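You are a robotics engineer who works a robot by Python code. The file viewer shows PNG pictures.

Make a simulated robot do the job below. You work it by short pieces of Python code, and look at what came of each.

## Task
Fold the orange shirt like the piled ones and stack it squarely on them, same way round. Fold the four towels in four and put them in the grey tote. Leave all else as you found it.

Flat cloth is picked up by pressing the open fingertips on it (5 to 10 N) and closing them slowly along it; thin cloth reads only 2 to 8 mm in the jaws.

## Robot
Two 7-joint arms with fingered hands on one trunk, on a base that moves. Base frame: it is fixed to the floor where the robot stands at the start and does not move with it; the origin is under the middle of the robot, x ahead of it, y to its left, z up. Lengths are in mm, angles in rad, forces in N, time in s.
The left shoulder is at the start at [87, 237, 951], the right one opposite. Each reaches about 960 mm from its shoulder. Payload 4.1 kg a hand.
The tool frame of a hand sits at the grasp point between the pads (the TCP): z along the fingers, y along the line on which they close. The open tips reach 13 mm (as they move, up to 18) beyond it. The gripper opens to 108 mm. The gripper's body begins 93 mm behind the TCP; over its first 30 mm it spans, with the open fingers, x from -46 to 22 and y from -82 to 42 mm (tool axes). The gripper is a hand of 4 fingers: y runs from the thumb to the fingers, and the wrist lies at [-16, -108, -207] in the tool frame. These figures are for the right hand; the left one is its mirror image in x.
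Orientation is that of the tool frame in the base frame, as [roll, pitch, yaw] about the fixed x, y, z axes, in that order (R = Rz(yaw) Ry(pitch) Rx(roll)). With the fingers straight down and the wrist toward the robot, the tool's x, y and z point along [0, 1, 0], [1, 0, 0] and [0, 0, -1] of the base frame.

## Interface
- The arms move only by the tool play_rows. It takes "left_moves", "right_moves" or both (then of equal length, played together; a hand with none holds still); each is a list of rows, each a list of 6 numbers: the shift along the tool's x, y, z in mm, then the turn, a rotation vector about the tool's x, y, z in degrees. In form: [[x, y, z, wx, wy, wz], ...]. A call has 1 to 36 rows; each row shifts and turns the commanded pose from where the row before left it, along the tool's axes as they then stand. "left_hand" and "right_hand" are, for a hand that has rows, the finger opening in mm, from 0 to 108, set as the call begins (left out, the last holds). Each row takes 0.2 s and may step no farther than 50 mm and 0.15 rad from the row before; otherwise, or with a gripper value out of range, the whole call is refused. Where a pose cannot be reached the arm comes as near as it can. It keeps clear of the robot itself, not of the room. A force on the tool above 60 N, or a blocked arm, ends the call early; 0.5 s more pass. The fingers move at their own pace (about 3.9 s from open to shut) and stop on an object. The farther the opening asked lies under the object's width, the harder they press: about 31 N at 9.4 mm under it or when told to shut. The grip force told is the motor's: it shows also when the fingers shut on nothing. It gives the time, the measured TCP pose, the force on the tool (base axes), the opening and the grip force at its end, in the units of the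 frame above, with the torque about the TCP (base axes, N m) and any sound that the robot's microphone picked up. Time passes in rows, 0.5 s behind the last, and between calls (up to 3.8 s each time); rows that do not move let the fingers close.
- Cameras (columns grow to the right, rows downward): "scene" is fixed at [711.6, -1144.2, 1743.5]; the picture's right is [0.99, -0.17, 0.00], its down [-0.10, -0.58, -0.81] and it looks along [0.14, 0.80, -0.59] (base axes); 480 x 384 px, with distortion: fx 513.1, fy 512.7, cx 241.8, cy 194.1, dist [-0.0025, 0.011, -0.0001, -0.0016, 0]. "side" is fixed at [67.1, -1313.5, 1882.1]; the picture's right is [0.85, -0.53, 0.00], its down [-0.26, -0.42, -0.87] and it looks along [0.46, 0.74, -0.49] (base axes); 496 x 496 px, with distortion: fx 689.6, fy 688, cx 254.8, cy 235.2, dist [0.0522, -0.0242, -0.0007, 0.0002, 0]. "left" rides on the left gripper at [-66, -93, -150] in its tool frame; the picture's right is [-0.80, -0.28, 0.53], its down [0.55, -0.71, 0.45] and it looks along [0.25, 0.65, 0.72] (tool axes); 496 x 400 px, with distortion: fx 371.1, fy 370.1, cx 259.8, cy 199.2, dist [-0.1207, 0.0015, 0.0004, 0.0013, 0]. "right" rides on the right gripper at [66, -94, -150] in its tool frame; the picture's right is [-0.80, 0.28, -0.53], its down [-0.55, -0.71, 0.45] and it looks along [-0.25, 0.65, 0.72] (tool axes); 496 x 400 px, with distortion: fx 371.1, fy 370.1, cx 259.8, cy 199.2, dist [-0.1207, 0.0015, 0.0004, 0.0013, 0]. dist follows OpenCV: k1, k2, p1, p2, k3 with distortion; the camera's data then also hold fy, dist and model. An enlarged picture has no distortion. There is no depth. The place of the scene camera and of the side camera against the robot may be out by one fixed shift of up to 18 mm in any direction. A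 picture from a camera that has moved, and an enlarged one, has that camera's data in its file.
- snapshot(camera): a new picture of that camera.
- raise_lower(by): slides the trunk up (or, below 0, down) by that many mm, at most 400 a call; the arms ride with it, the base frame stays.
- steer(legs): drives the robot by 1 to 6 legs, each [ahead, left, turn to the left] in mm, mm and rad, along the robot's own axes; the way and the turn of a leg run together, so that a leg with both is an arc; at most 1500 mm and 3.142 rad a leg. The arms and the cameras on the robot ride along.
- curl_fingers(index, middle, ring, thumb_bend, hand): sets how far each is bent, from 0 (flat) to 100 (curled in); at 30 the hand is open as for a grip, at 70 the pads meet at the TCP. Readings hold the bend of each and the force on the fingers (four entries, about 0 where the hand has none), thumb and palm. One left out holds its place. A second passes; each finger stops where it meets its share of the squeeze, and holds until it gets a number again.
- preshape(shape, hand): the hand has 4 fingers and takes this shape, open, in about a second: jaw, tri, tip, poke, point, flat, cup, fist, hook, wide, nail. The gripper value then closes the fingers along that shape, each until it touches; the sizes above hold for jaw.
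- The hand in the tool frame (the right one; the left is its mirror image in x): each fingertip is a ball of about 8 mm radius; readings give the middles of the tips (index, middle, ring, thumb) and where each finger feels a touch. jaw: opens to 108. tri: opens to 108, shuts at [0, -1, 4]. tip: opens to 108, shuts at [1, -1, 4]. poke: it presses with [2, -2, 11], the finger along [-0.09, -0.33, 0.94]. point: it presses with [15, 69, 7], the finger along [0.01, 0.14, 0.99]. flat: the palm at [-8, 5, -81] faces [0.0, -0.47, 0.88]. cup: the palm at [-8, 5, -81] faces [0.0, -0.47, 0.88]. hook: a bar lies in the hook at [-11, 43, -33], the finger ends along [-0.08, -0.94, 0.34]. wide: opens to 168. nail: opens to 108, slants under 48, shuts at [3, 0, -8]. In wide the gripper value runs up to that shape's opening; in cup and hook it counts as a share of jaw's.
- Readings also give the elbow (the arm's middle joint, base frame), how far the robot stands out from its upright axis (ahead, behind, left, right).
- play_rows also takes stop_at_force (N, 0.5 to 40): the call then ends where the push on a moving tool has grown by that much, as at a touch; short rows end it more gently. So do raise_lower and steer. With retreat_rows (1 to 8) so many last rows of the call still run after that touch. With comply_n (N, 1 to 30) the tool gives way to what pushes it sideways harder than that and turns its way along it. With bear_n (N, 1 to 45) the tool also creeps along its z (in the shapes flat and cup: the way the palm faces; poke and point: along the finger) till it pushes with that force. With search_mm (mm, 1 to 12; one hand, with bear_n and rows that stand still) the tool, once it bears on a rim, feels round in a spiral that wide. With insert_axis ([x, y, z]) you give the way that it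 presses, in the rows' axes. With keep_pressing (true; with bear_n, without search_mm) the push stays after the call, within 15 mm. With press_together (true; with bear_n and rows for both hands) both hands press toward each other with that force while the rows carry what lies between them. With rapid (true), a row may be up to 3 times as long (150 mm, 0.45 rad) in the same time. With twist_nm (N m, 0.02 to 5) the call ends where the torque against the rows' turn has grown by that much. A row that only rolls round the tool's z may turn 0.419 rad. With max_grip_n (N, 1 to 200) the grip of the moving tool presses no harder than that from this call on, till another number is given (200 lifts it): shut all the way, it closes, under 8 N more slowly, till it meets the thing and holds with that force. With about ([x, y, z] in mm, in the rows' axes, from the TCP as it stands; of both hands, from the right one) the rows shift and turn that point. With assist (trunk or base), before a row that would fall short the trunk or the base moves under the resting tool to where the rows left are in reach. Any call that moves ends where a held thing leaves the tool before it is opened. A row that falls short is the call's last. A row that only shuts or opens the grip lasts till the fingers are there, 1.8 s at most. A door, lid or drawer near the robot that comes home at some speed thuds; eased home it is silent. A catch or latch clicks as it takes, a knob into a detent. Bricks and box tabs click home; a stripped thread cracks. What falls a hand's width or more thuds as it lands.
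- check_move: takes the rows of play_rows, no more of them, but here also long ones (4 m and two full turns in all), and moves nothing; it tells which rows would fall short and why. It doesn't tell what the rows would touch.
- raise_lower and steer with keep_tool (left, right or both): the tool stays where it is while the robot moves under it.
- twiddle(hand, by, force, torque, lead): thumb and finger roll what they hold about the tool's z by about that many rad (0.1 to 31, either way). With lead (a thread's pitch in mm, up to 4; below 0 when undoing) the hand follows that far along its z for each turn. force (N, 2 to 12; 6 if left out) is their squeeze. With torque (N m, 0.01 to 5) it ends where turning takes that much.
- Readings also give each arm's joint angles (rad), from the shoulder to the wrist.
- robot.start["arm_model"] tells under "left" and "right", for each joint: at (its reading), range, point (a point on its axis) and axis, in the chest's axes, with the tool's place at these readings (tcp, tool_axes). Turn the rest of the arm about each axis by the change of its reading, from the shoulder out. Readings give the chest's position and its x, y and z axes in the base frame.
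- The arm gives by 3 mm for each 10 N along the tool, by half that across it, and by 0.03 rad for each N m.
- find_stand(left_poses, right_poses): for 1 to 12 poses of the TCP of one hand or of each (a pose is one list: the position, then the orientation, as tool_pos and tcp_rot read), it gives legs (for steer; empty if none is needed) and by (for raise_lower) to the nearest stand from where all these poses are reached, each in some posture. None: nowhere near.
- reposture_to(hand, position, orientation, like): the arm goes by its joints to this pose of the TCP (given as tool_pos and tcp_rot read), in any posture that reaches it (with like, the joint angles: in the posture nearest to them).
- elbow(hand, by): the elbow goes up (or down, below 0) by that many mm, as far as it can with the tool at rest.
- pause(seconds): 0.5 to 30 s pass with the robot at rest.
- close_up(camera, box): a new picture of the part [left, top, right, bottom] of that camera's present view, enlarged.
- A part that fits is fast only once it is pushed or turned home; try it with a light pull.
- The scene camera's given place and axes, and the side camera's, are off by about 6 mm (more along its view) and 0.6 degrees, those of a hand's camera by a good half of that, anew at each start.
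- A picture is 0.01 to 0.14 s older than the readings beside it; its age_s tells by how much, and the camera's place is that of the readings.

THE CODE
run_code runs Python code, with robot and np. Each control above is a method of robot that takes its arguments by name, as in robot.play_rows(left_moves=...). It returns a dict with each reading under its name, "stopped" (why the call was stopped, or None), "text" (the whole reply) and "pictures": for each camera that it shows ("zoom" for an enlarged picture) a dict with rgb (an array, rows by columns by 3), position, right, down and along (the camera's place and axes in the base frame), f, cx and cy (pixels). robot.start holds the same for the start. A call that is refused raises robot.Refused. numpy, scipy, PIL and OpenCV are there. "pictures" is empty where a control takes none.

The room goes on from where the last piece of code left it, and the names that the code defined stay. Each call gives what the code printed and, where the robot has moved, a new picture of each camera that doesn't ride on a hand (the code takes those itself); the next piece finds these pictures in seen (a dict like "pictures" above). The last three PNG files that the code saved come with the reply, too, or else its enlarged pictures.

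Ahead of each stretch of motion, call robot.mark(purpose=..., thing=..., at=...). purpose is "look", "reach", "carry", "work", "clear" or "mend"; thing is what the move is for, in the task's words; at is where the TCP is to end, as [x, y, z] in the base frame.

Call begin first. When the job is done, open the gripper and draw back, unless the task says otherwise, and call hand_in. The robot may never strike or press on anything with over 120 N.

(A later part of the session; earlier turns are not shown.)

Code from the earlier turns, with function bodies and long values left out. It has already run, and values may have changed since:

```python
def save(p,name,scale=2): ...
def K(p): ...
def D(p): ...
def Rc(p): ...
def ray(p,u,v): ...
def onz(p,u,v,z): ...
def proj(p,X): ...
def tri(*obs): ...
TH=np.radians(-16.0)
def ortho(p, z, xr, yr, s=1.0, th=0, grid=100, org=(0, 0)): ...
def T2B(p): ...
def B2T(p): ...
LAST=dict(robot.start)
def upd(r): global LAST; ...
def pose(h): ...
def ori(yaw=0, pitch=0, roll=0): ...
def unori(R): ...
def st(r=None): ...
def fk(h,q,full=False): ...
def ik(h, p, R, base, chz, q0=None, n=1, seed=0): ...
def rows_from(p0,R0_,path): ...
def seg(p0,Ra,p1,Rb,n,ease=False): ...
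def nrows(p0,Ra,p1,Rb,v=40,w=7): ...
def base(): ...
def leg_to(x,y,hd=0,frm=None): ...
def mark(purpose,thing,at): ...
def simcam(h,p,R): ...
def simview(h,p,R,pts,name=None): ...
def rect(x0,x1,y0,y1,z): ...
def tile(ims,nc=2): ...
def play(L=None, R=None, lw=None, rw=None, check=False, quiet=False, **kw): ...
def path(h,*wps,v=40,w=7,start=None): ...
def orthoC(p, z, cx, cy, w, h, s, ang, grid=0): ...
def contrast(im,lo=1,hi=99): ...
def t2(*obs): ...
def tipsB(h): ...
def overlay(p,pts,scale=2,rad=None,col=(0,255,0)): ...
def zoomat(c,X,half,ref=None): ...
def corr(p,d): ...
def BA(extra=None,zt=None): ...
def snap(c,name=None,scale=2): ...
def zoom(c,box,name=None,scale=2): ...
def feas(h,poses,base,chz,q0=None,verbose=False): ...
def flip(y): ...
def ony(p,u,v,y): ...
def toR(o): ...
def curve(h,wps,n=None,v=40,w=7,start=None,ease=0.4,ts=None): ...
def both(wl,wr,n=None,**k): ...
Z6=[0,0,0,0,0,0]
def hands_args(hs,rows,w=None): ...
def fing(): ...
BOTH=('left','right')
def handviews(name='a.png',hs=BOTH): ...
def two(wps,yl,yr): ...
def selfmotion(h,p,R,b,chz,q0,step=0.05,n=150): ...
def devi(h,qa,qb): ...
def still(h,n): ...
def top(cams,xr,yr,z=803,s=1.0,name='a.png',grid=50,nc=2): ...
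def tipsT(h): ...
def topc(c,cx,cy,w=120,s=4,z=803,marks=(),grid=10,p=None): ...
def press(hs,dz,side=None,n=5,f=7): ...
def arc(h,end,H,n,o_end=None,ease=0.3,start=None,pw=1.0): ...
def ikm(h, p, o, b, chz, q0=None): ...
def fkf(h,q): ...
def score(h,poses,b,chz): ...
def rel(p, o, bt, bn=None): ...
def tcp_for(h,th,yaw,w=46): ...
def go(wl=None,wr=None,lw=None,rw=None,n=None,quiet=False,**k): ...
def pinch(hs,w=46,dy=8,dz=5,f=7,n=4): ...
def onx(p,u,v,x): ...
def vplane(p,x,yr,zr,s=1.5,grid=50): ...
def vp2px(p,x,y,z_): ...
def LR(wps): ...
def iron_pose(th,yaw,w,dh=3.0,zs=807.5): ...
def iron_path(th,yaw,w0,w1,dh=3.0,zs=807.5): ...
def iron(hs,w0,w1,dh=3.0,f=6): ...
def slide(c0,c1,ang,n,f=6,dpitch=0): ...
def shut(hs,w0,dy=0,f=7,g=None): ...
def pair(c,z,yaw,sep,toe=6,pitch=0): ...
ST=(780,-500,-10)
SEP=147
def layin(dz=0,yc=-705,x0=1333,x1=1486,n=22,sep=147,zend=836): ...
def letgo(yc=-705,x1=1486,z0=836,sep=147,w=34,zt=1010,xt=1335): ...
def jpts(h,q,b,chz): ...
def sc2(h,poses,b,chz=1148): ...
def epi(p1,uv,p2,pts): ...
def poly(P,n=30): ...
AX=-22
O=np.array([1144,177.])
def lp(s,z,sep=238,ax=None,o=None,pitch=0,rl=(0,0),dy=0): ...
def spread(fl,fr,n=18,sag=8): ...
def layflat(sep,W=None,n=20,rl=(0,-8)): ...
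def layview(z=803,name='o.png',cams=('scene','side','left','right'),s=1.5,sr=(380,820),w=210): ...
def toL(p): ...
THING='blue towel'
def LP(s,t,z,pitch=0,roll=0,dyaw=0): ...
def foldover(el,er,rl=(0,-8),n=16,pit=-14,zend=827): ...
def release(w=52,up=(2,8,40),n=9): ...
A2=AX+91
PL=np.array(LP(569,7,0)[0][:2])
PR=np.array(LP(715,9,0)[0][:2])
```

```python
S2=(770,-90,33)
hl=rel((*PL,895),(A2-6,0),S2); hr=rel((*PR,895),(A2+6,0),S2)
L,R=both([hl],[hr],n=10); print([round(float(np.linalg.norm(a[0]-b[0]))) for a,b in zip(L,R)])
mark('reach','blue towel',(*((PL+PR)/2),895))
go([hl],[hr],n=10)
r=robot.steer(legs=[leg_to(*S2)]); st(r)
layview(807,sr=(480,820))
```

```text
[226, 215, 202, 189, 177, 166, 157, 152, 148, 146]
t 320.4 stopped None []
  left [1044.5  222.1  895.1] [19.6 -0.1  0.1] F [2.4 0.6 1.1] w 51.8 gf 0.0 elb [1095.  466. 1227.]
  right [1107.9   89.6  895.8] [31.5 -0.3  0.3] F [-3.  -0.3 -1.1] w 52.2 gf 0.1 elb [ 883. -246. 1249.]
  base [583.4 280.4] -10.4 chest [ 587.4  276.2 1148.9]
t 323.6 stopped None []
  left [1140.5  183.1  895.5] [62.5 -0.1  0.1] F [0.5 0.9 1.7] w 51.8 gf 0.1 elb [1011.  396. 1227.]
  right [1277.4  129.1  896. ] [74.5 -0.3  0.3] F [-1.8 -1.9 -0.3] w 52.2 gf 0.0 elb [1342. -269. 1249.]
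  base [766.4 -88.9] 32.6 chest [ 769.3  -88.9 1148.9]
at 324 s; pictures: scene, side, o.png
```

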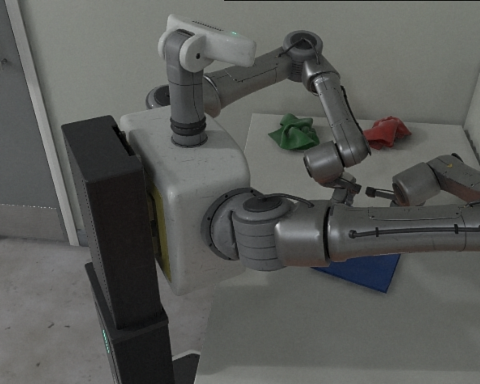

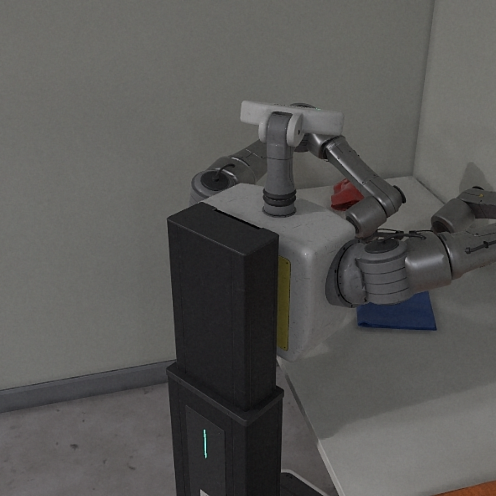

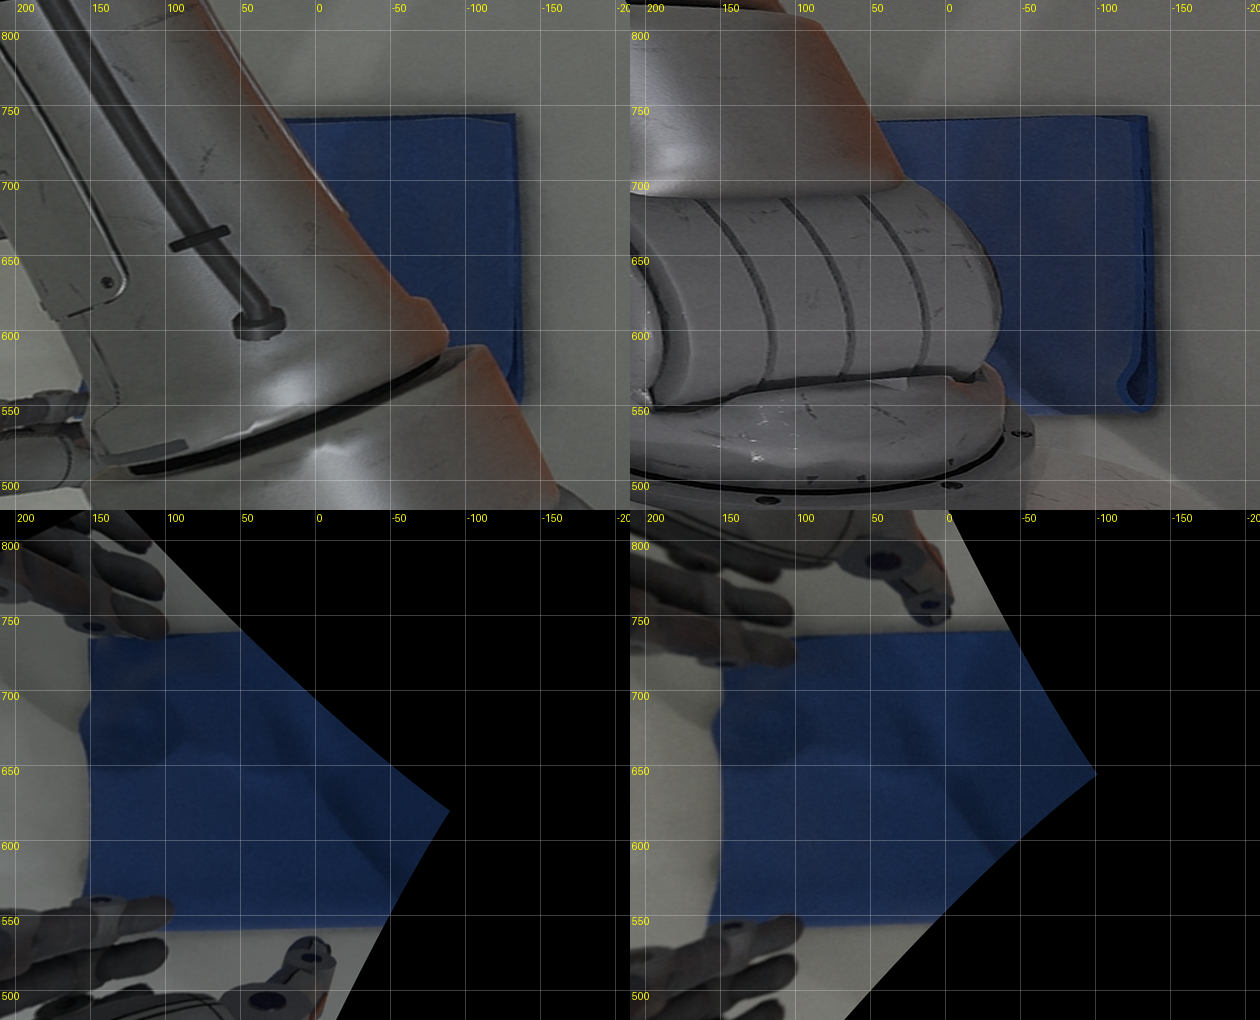

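```python
def midpinch(PL,PR,a):
    mark('reach',THING,(*((PL+PR)/2),819))
    go([((*PL,826),(a-6,0))],[((*PR,826),(a+6,0))],lw=52,rw=52,n=6)
    press(BOTH,6,n=4)
    for i in range(2):
        if min(LAST[h+'_contact_force'][2] for h in BOTH)<4:
            r=robot.play_rows(**hands_args(BOTH,[Z6]*3),bear_n=7); st(r)
    mark('work',THING,(*((PL+PR)/2),819))
    shut(BOTH,52,0,g=16); fing()
midpinch(PL,PR,A2)
handviews('a.png')
```

```text
t 325.2 stopped None []
  left [1145.4  183.4  825.6] [63.1 -0.  -0.1] F [ 1.  -0.5  1.1] w 51.8 gf 0.0 elb [1023.  388. 1178.]
  right [1282.4  130.5  825.6] [74.9 -0.3  0. ] F [-2.2 -2.7  0.6] w 52.2 gf 0.1 elb [1350. -256. 1201.]
  base [766.4 -88.8] 32.6 chest [ 769.7  -88.9 1148.9]
t 326.9 stopped None []
  left [1145.3  183.4  818.5] [63.1  0.2 -0.2] F [0.1 2.4 4.8] w 51.8 gf 0.1 elb [1023.  387. 1172.]
  right [1282.2  131.5  818.4] [74.8  0.1  0. ] F [-2.7 -2.9  6.9] w 50.3 gf 0.3 elb [1350. -255. 1194.]
  base [766.4 -88.8] 32.6 chest [ 768.6  -89.4 1149. ]
t 331.6 stopped None []
  left [1146.4  183.2  819.8] [63.   0.1 -0.4] F [3.2 0.3 6.7] w 0.0 gf 16.0 elb [1023.  387. 1173.]
  right [1280.9  131.9  819.4] [75.   0.1  0.1] F [-4.3  0.4  6.8] w 0.0 gf 16.3 elb [1350. -254. 1194.]
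  base [766.4 -88.8] 32.6 chest [ 768.4  -89.5 1148.9]
  left ff [0.0, 0.0, 0.0, 0.0, 0.0, 0.0] tips [[-12.6, 1.0, 3.7], [9.0, 6.4, 6.0], [26.7, 0.2, 0.7], [0.6, -15.1, 4.0]]
  right ff [0.1, 0.0, 0.0, 0.0, 0.1, 0.1] tips [[6.0, 4.1, 5.2], [-10.3, 8.7, 5.3], [-27.2, -0.1, 0.1], [-0.5, -15.7, 3.9]]
at 332 s; pictures: scene, side, a.png
```

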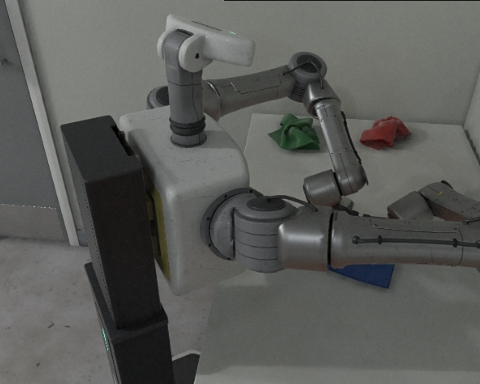

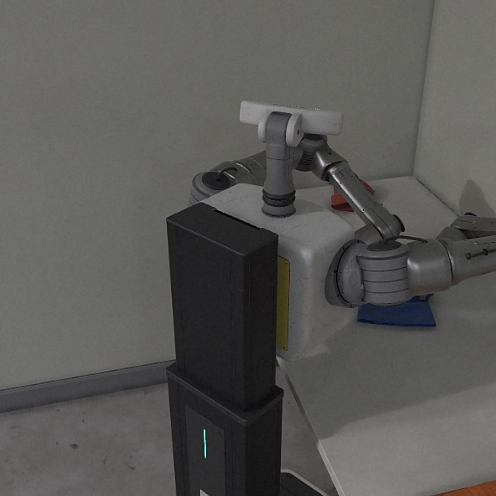

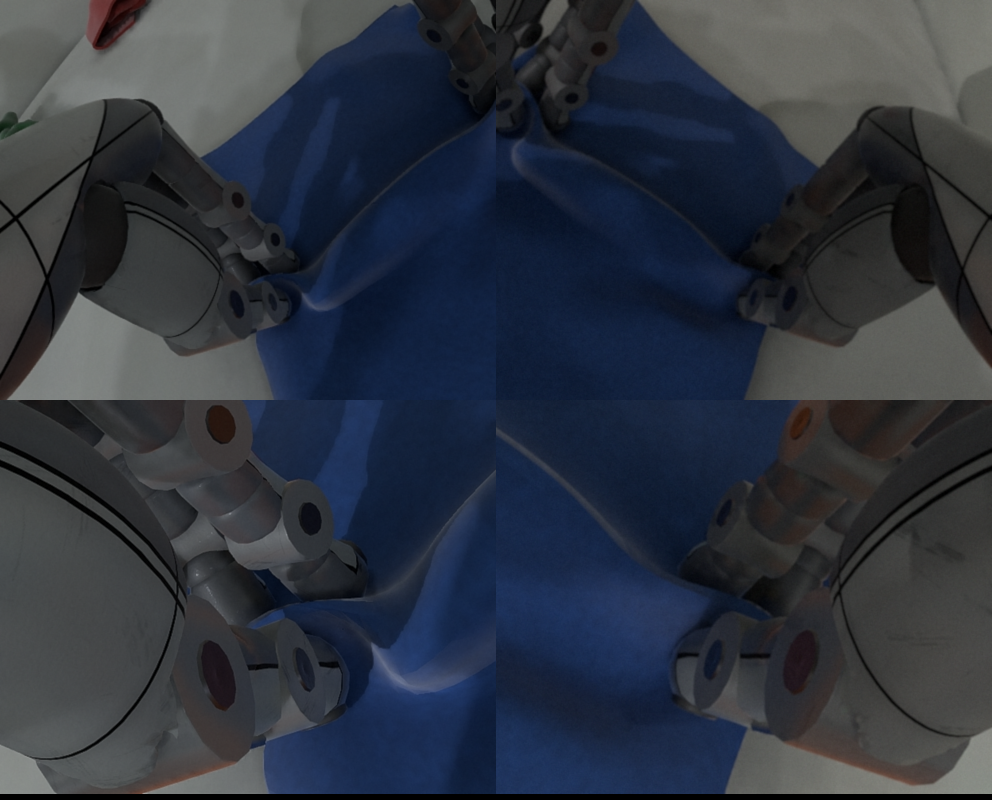

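```python
def liftdrape(a,xc=1340,yc=-705,zc=1085):
    A_,B_=pair((xc,yc),zc,0,SEP)
    hl=rel(*A_,ST); hr=rel(*B_,ST); a1=unori(hl[1])[0]+6
    c0=(pose('left')[0]+pose('right')[0])[:2]/2; c1=(hl[0]+hr[0])[:2]/2
    ms=[pair(c0+(c1-c0)*k,z,a+(a1-a)*k,SEP) for k,z in[(0,900),(.12,975),(.55,1050)]]
    mark('carry',THING,(xc,yc,zc))
    go([m[0] for m in ms]+[hl],[m[1] for m in ms]+[hr],n=16)
liftdrape(A2); fing()
handviews('a.png'); ps=snap('scene','s.png')
```

```text
t 336.1 stopped None []
  left [1268.5  193.9 1082. ] [36.9 -0.5  0.2] F [-0.2 -0.2  0.1] w 0.0 gf 15.8 elb [ 966.  400. 1333.]
  right [1367.2   84.9 1081.2] [48.7 -0.1 -0. ] F [-3.  -0.5 -1.8] w 0.0 gf 15.9 elb [1300. -338. 1336.]
  base [766.4 -88.8] 32.6 chest [ 769.6  -89.1 1148.9]
  left ff [0.1, 0.1, 0.0, 0.0, 0.0, 0.0] tips [[-12.0, 0.1, 3.7], [9.9, 5.9, 5.5], [26.7, 0.2, 0.7], [0.3, -15.2, 5.5]]
  right ff [0.1, 0.1, 0.0, 0.1, 0.2, 0.0] tips [[6.0, 4.1, 5.2], [-9.6, 6.3, 4.7], [-27.2, -0.1, 0.1], [-0.5, -15.7, 3.9]]
at 337 s; pictures: scene, side, a.png, s.png
```

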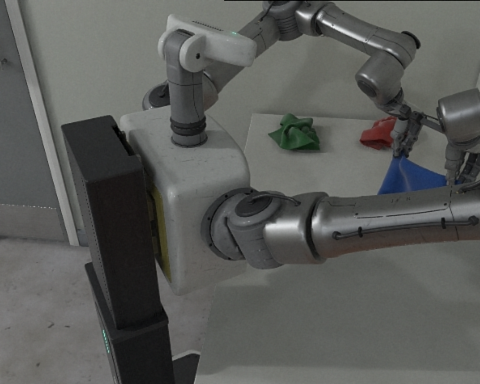

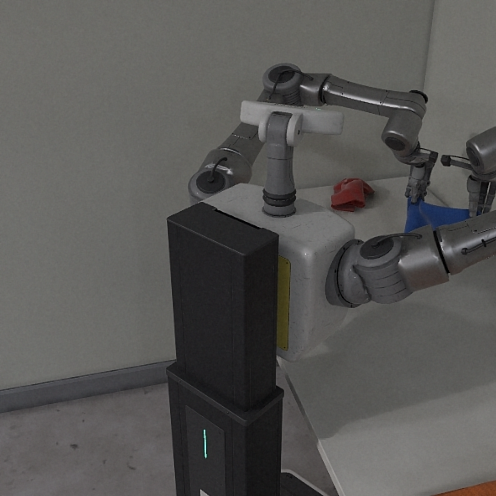

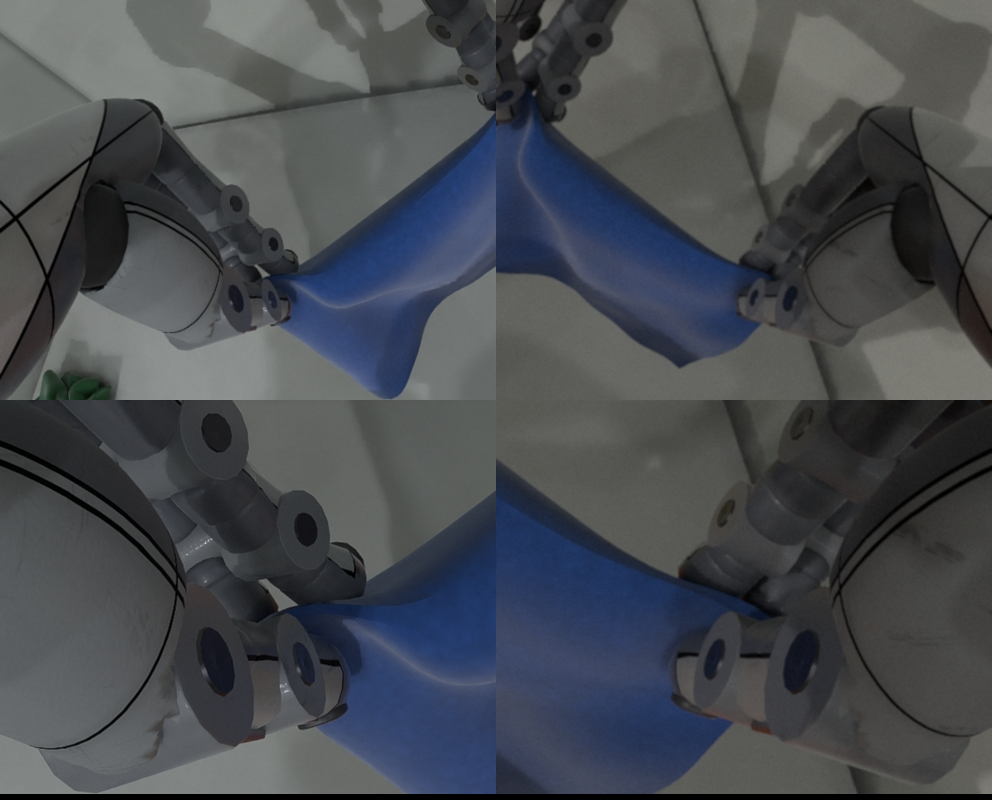

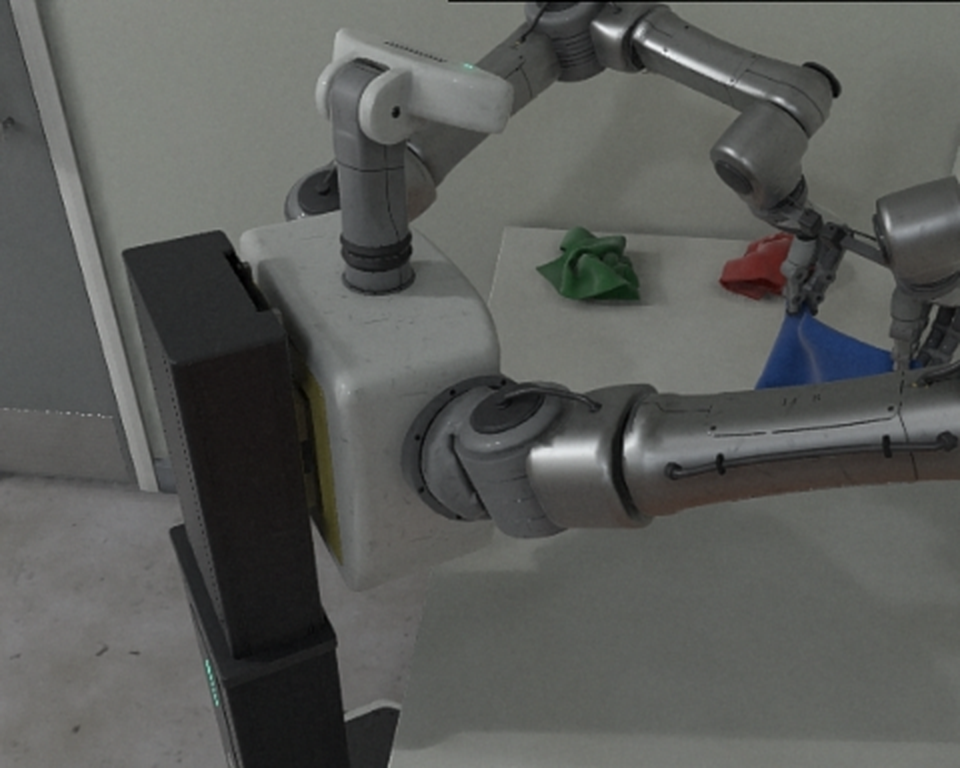

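```python
r=robot.steer(legs=[leg_to(*ST)]); st(r)
pl=snap('left','l.png'); pr=snap('right','r.png')
a=ortho(pl,905,(1230,1620),(-950,-490),1.5,TH,50); b=ortho(pr,905,(1230,1620),(-950,-490),1.5,TH,50)
tile([a,b]).save('o.png')
```

```text
t 339.9 stopped None []
  left [1342.2 -619.2 1081.9] [-5.3 -0.5  0.2] F [ 2.4 -1.3  0.3] w 0.0 gf 15.9 elb [1256. -264. 1333.]
  right [1341.5 -766.4 1081.1] [ 6.5 -0.1  0. ] F [-1.3  2.3 -0.1] w 0.0 gf 16.1 elb [ 1008. -1035.  1336.]
  base [ 776.7 -495.1] -10.0 chest [ 781.9 -494.1 1148.9]
at 341 s; pictures: scene, side, l.png, r.png, o.png
```

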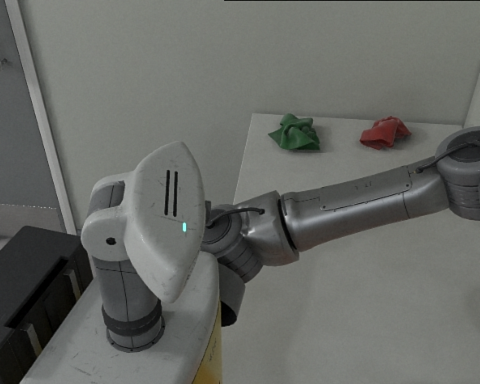

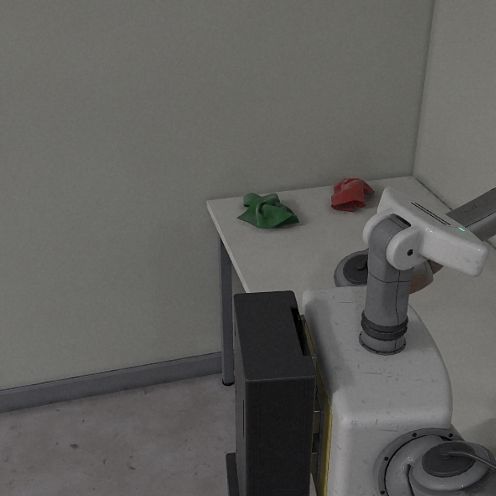

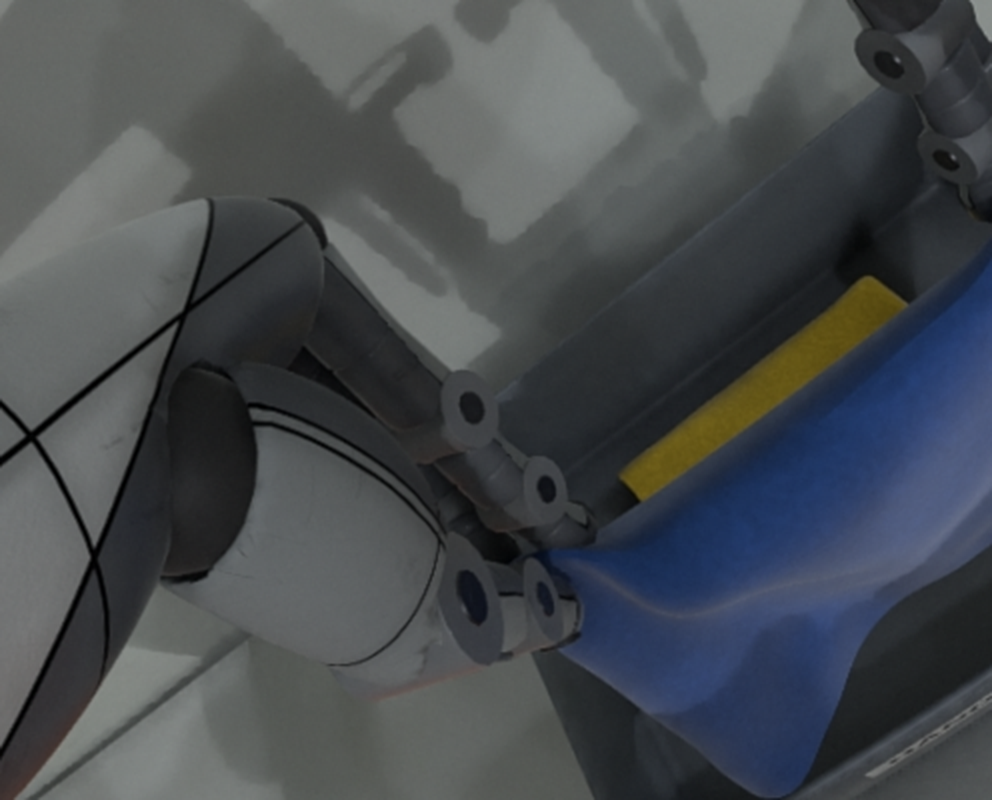

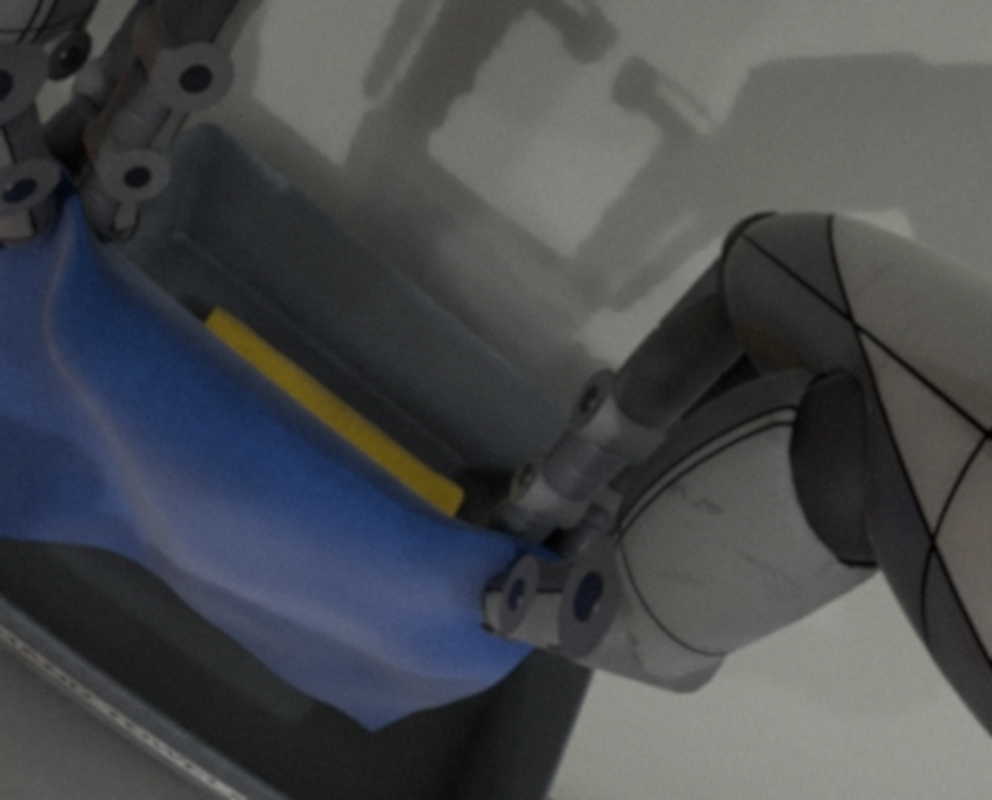

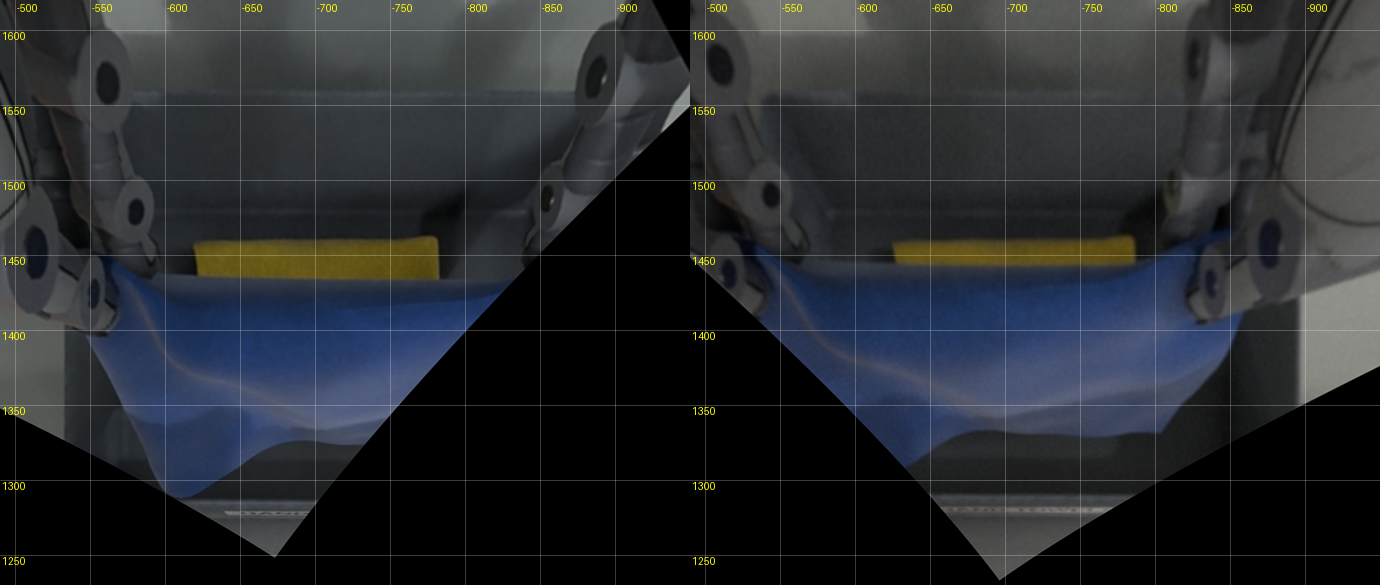

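```python
def layW(W,yc=-705,n=20,sep=147):
    P=[pair((w[0],yc),w[1],0,sep,pitch=(w[2] if len(w)>2 else 0)) for w in W]
    mark('carry',THING,(W[-1][0],yc,W[-1][1]))
    return go([p[0] for p in P],[p[1] for p in P],n=n,ease=.3)
layW([(1350,1020),(1350,966),(1362,948),(1405,942),(1440,922),(1465,893),(1479,863)],yc=-704)
handviews('a.png')
pl=snap('left'); pr=snap('right')
tile([ortho(p,835,(1280,1580),(-900,-530),1.8,TH,50) for p in(pl,pr)]).save('o.png')
```

```text
t 346.3 stopped None []
  left [1478.6 -630.4  863.7] [-6.  -0.2  0.1] F [ 1.  -0.3  1.9] w 0.0 gf 15.8 elb [1290. -299. 1190.]
  right [1478.4 -777.7  863.2] [ 6.1 -0.3  0.1] F [-1.6  1.3  0.1] w 0.0 gf 16.6 elb [1122. -982. 1209.]
  base [ 776.7 -495. ] -10.0 chest [ 782.9 -494.5 1149.9]
at 346 s; pictures: scene, side, a.png, o.png
```

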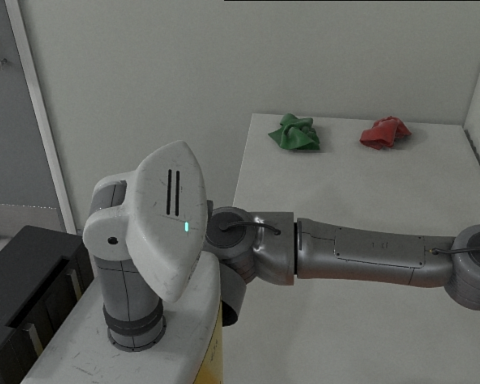

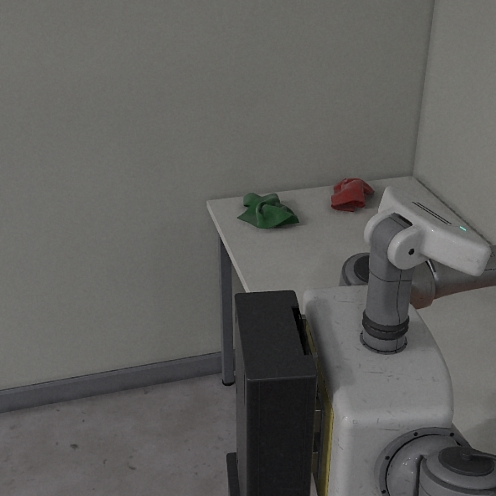

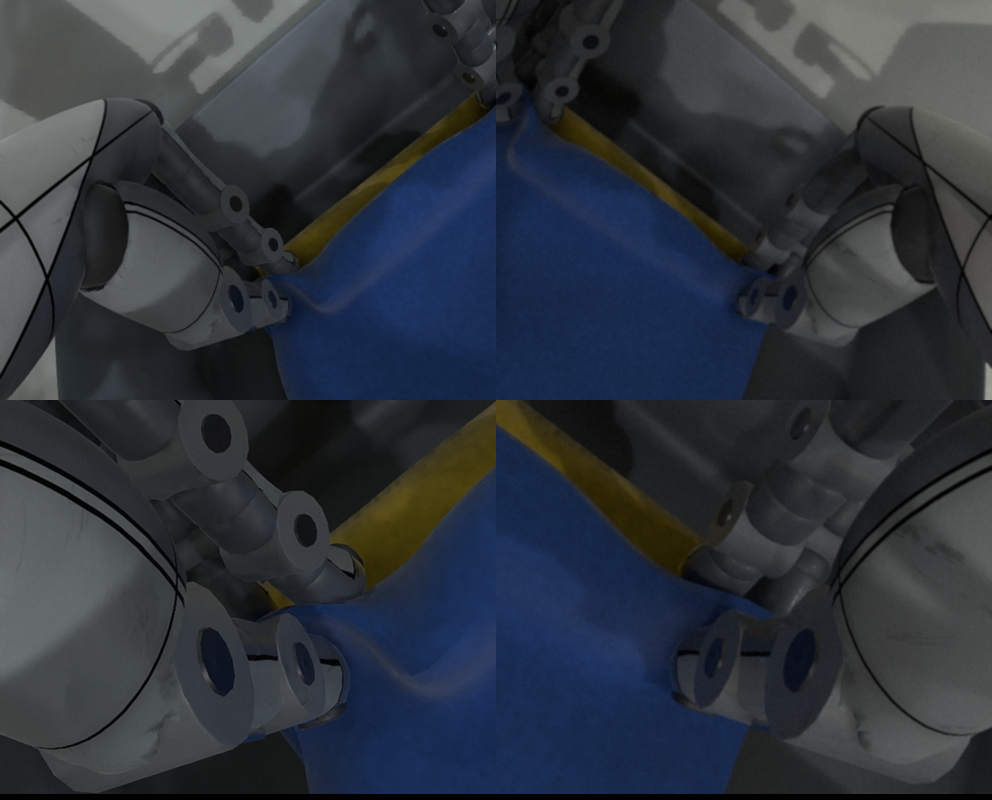

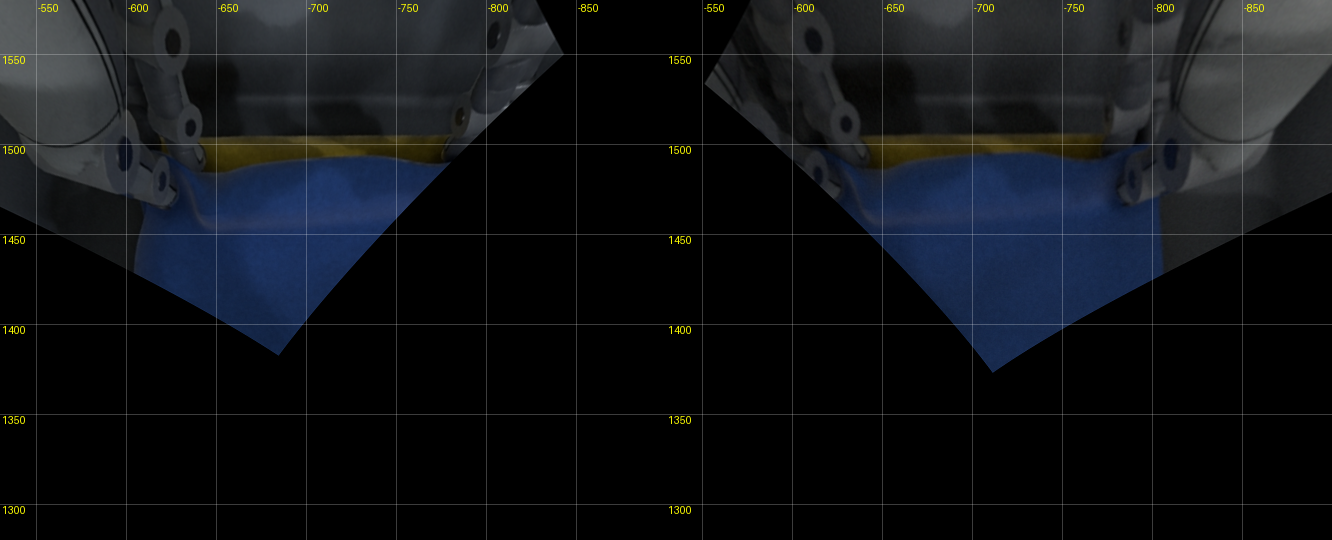

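```python
def letgo(w=30,zt=1020,xt=1330,dx=0):
    c=(pose('left')[0]+pose('right')[0])/2; x1,yc,z0=c; pt=unori(pose('left')[1])[1]
    W=[(x1+dx*.3,z0+3,pt),(x1+dx,z0+14,pt),(x1+dx-4,z0+60,pt*.7),((x1+dx)*.6+xt*.4,max(zt-20,z0+100),pt*.3),(xt,zt,0)]
    P=[pair((x,yc),z,0,147+(0 if i<2 else 10),pitch=p_) for i,(x,z,p_) in enumerate(W)]
    L,R=both([p[0] for p in P],[p[1] for p in P],n=15,ts=[0,.28,.42,.58,.78,1],ease=0.1)
    c=robot.check_move(left_moves=rows_from(*pose('left'),L),right_moves=rows_from(*pose('right'),R))
    if 'every row' not in c['text']: print(c['text']); return
    mark('clear',THING,(xt,yc,zt))
    return play(L,R,lw=w,rw=w)
letgo()
pl=snap('left','l.png'); pr=snap('right','r.png')
tile([ortho(p,845,(1280,1580),(-900,-530),1.8,TH,50) for p in(pl,pr)]).save('o.png')
```

```text
t 351.1 stopped None []
  left [1328.8 -626.1 1019.4] [-6.1  0.1  0. ] F [0.5 0.8 0. ] w 28.5 gf 0.0 elb [1267. -276. 1305.]
  right [1328.7 -782.5 1019.7] [6.  0.3 0.1] F [-0.2  2.  -0.5] w 31.4 gf 0.0 elb [ 1004. -1048.  1314.]
  base [ 776.7 -495. ] -10.0 chest [ 781.6 -494.6 1148.4]
at 351 s; pictures: scene, side, l.png, r.png, o.png
```

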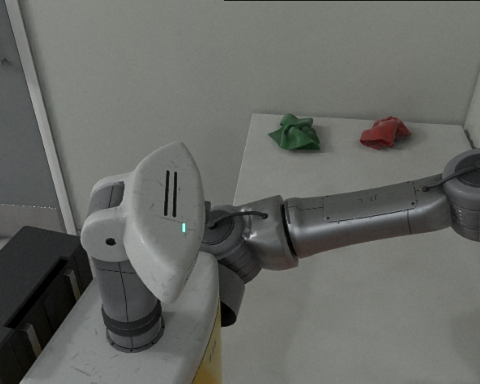

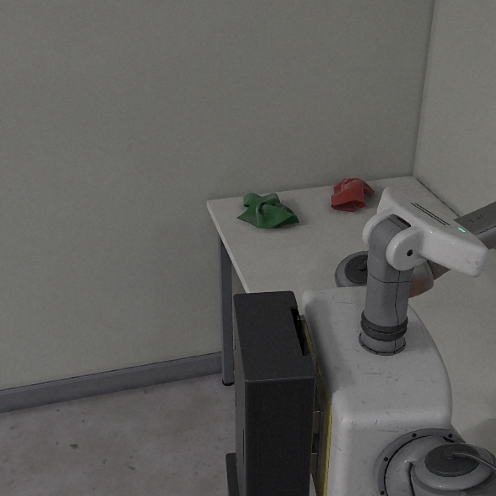

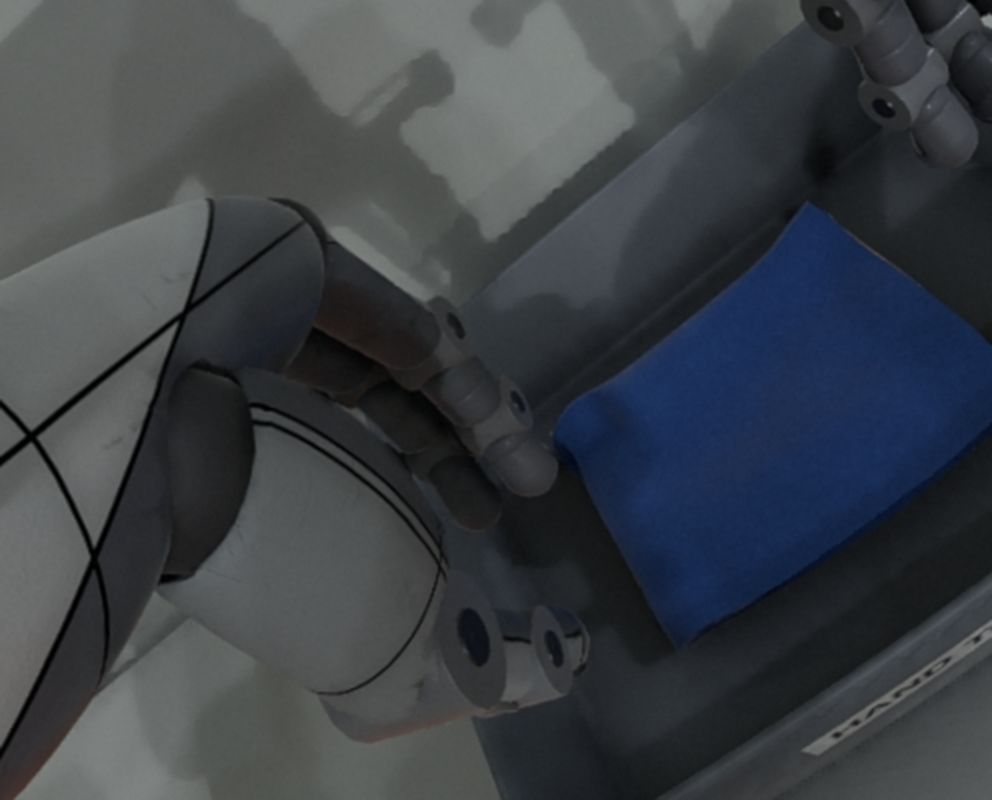

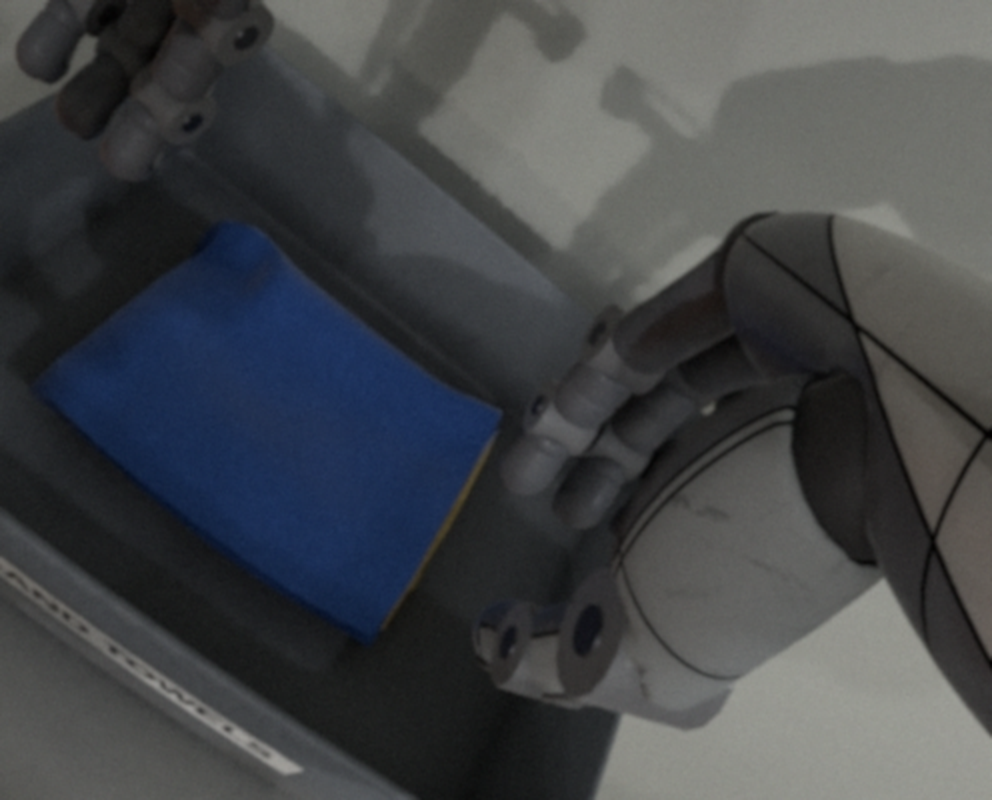

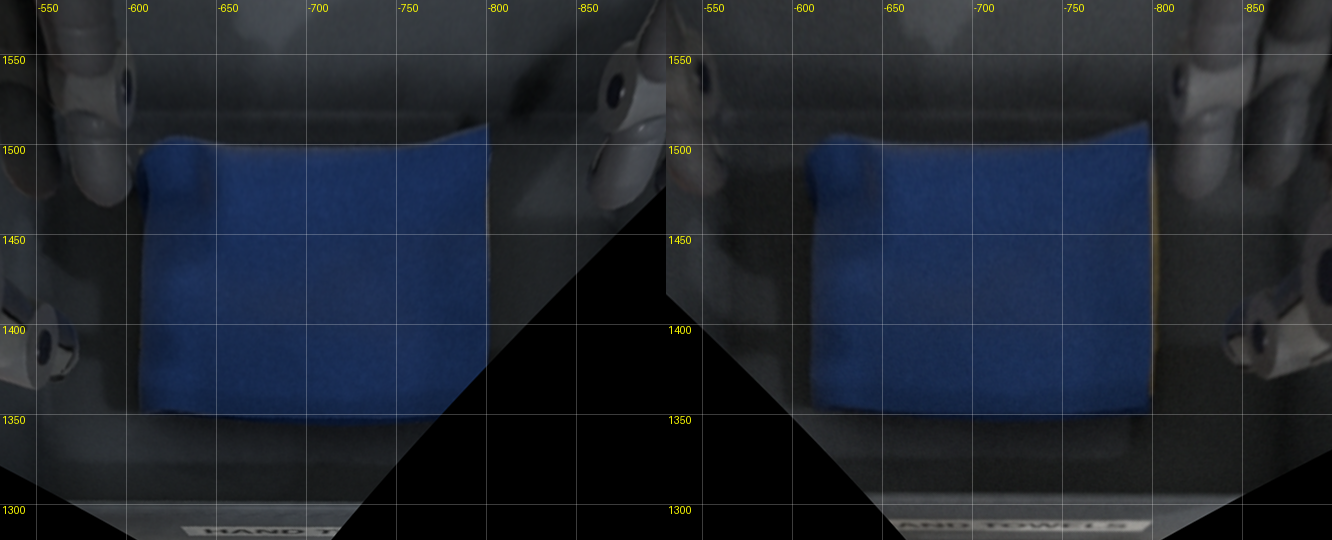

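```python
BL,BR=pl,pr
print(t2((pl,808,202),(pr,500,410)),t2((pl,680,648),(pr,37,388)),t2((pl,567,412),(pr,235,222)))
zr=zoom('right',[10,170,230,340],'r.png')
zg=zoom('side',[228,172,308,252],'g2.png'); zg1=zoom('scene',[258,102,330,160],'g1.png')
print('E',t2((zg1,132,418),(zg,113,560)),B2T(onz(zg1,132/2,418/2,805)).round())
print('F',t2((zg1,820,636),(zg,880,626)))
print('arch',t2((zg1,725,523),(zg,805,528)))
print('bend',t2((zg1,292,592),(zg,362,682)))
print('gap',t2((zg1,495,620),(zg,585,670)))
```

```text
(array([1477.3, -786.8,  883.4]), [0.5, 0.5]) (array([1367.4, -601.3,  808.4]), [2.6, 2.6]) (array([1446.2, -634.4,  908.4]), [1.0, 1.0])
E (array([922.4, 726.2, 803.7]), [0.8, 0.8]) [923. 725. 805.]
F (array([1107.1,  630.1,  805.9]), [0.3, 0.3])
arch (array([1079.1,  612.1,  848.3]), [0.5, 0.5])
bend (array([969.9, 647.8, 799.7]), [0.0, 0.0])
gap (array([1023.3,  622.9,  809.2]), [0.6, 0.6])
at 351 s; pictures: r.png, g2.png, g1.png
```

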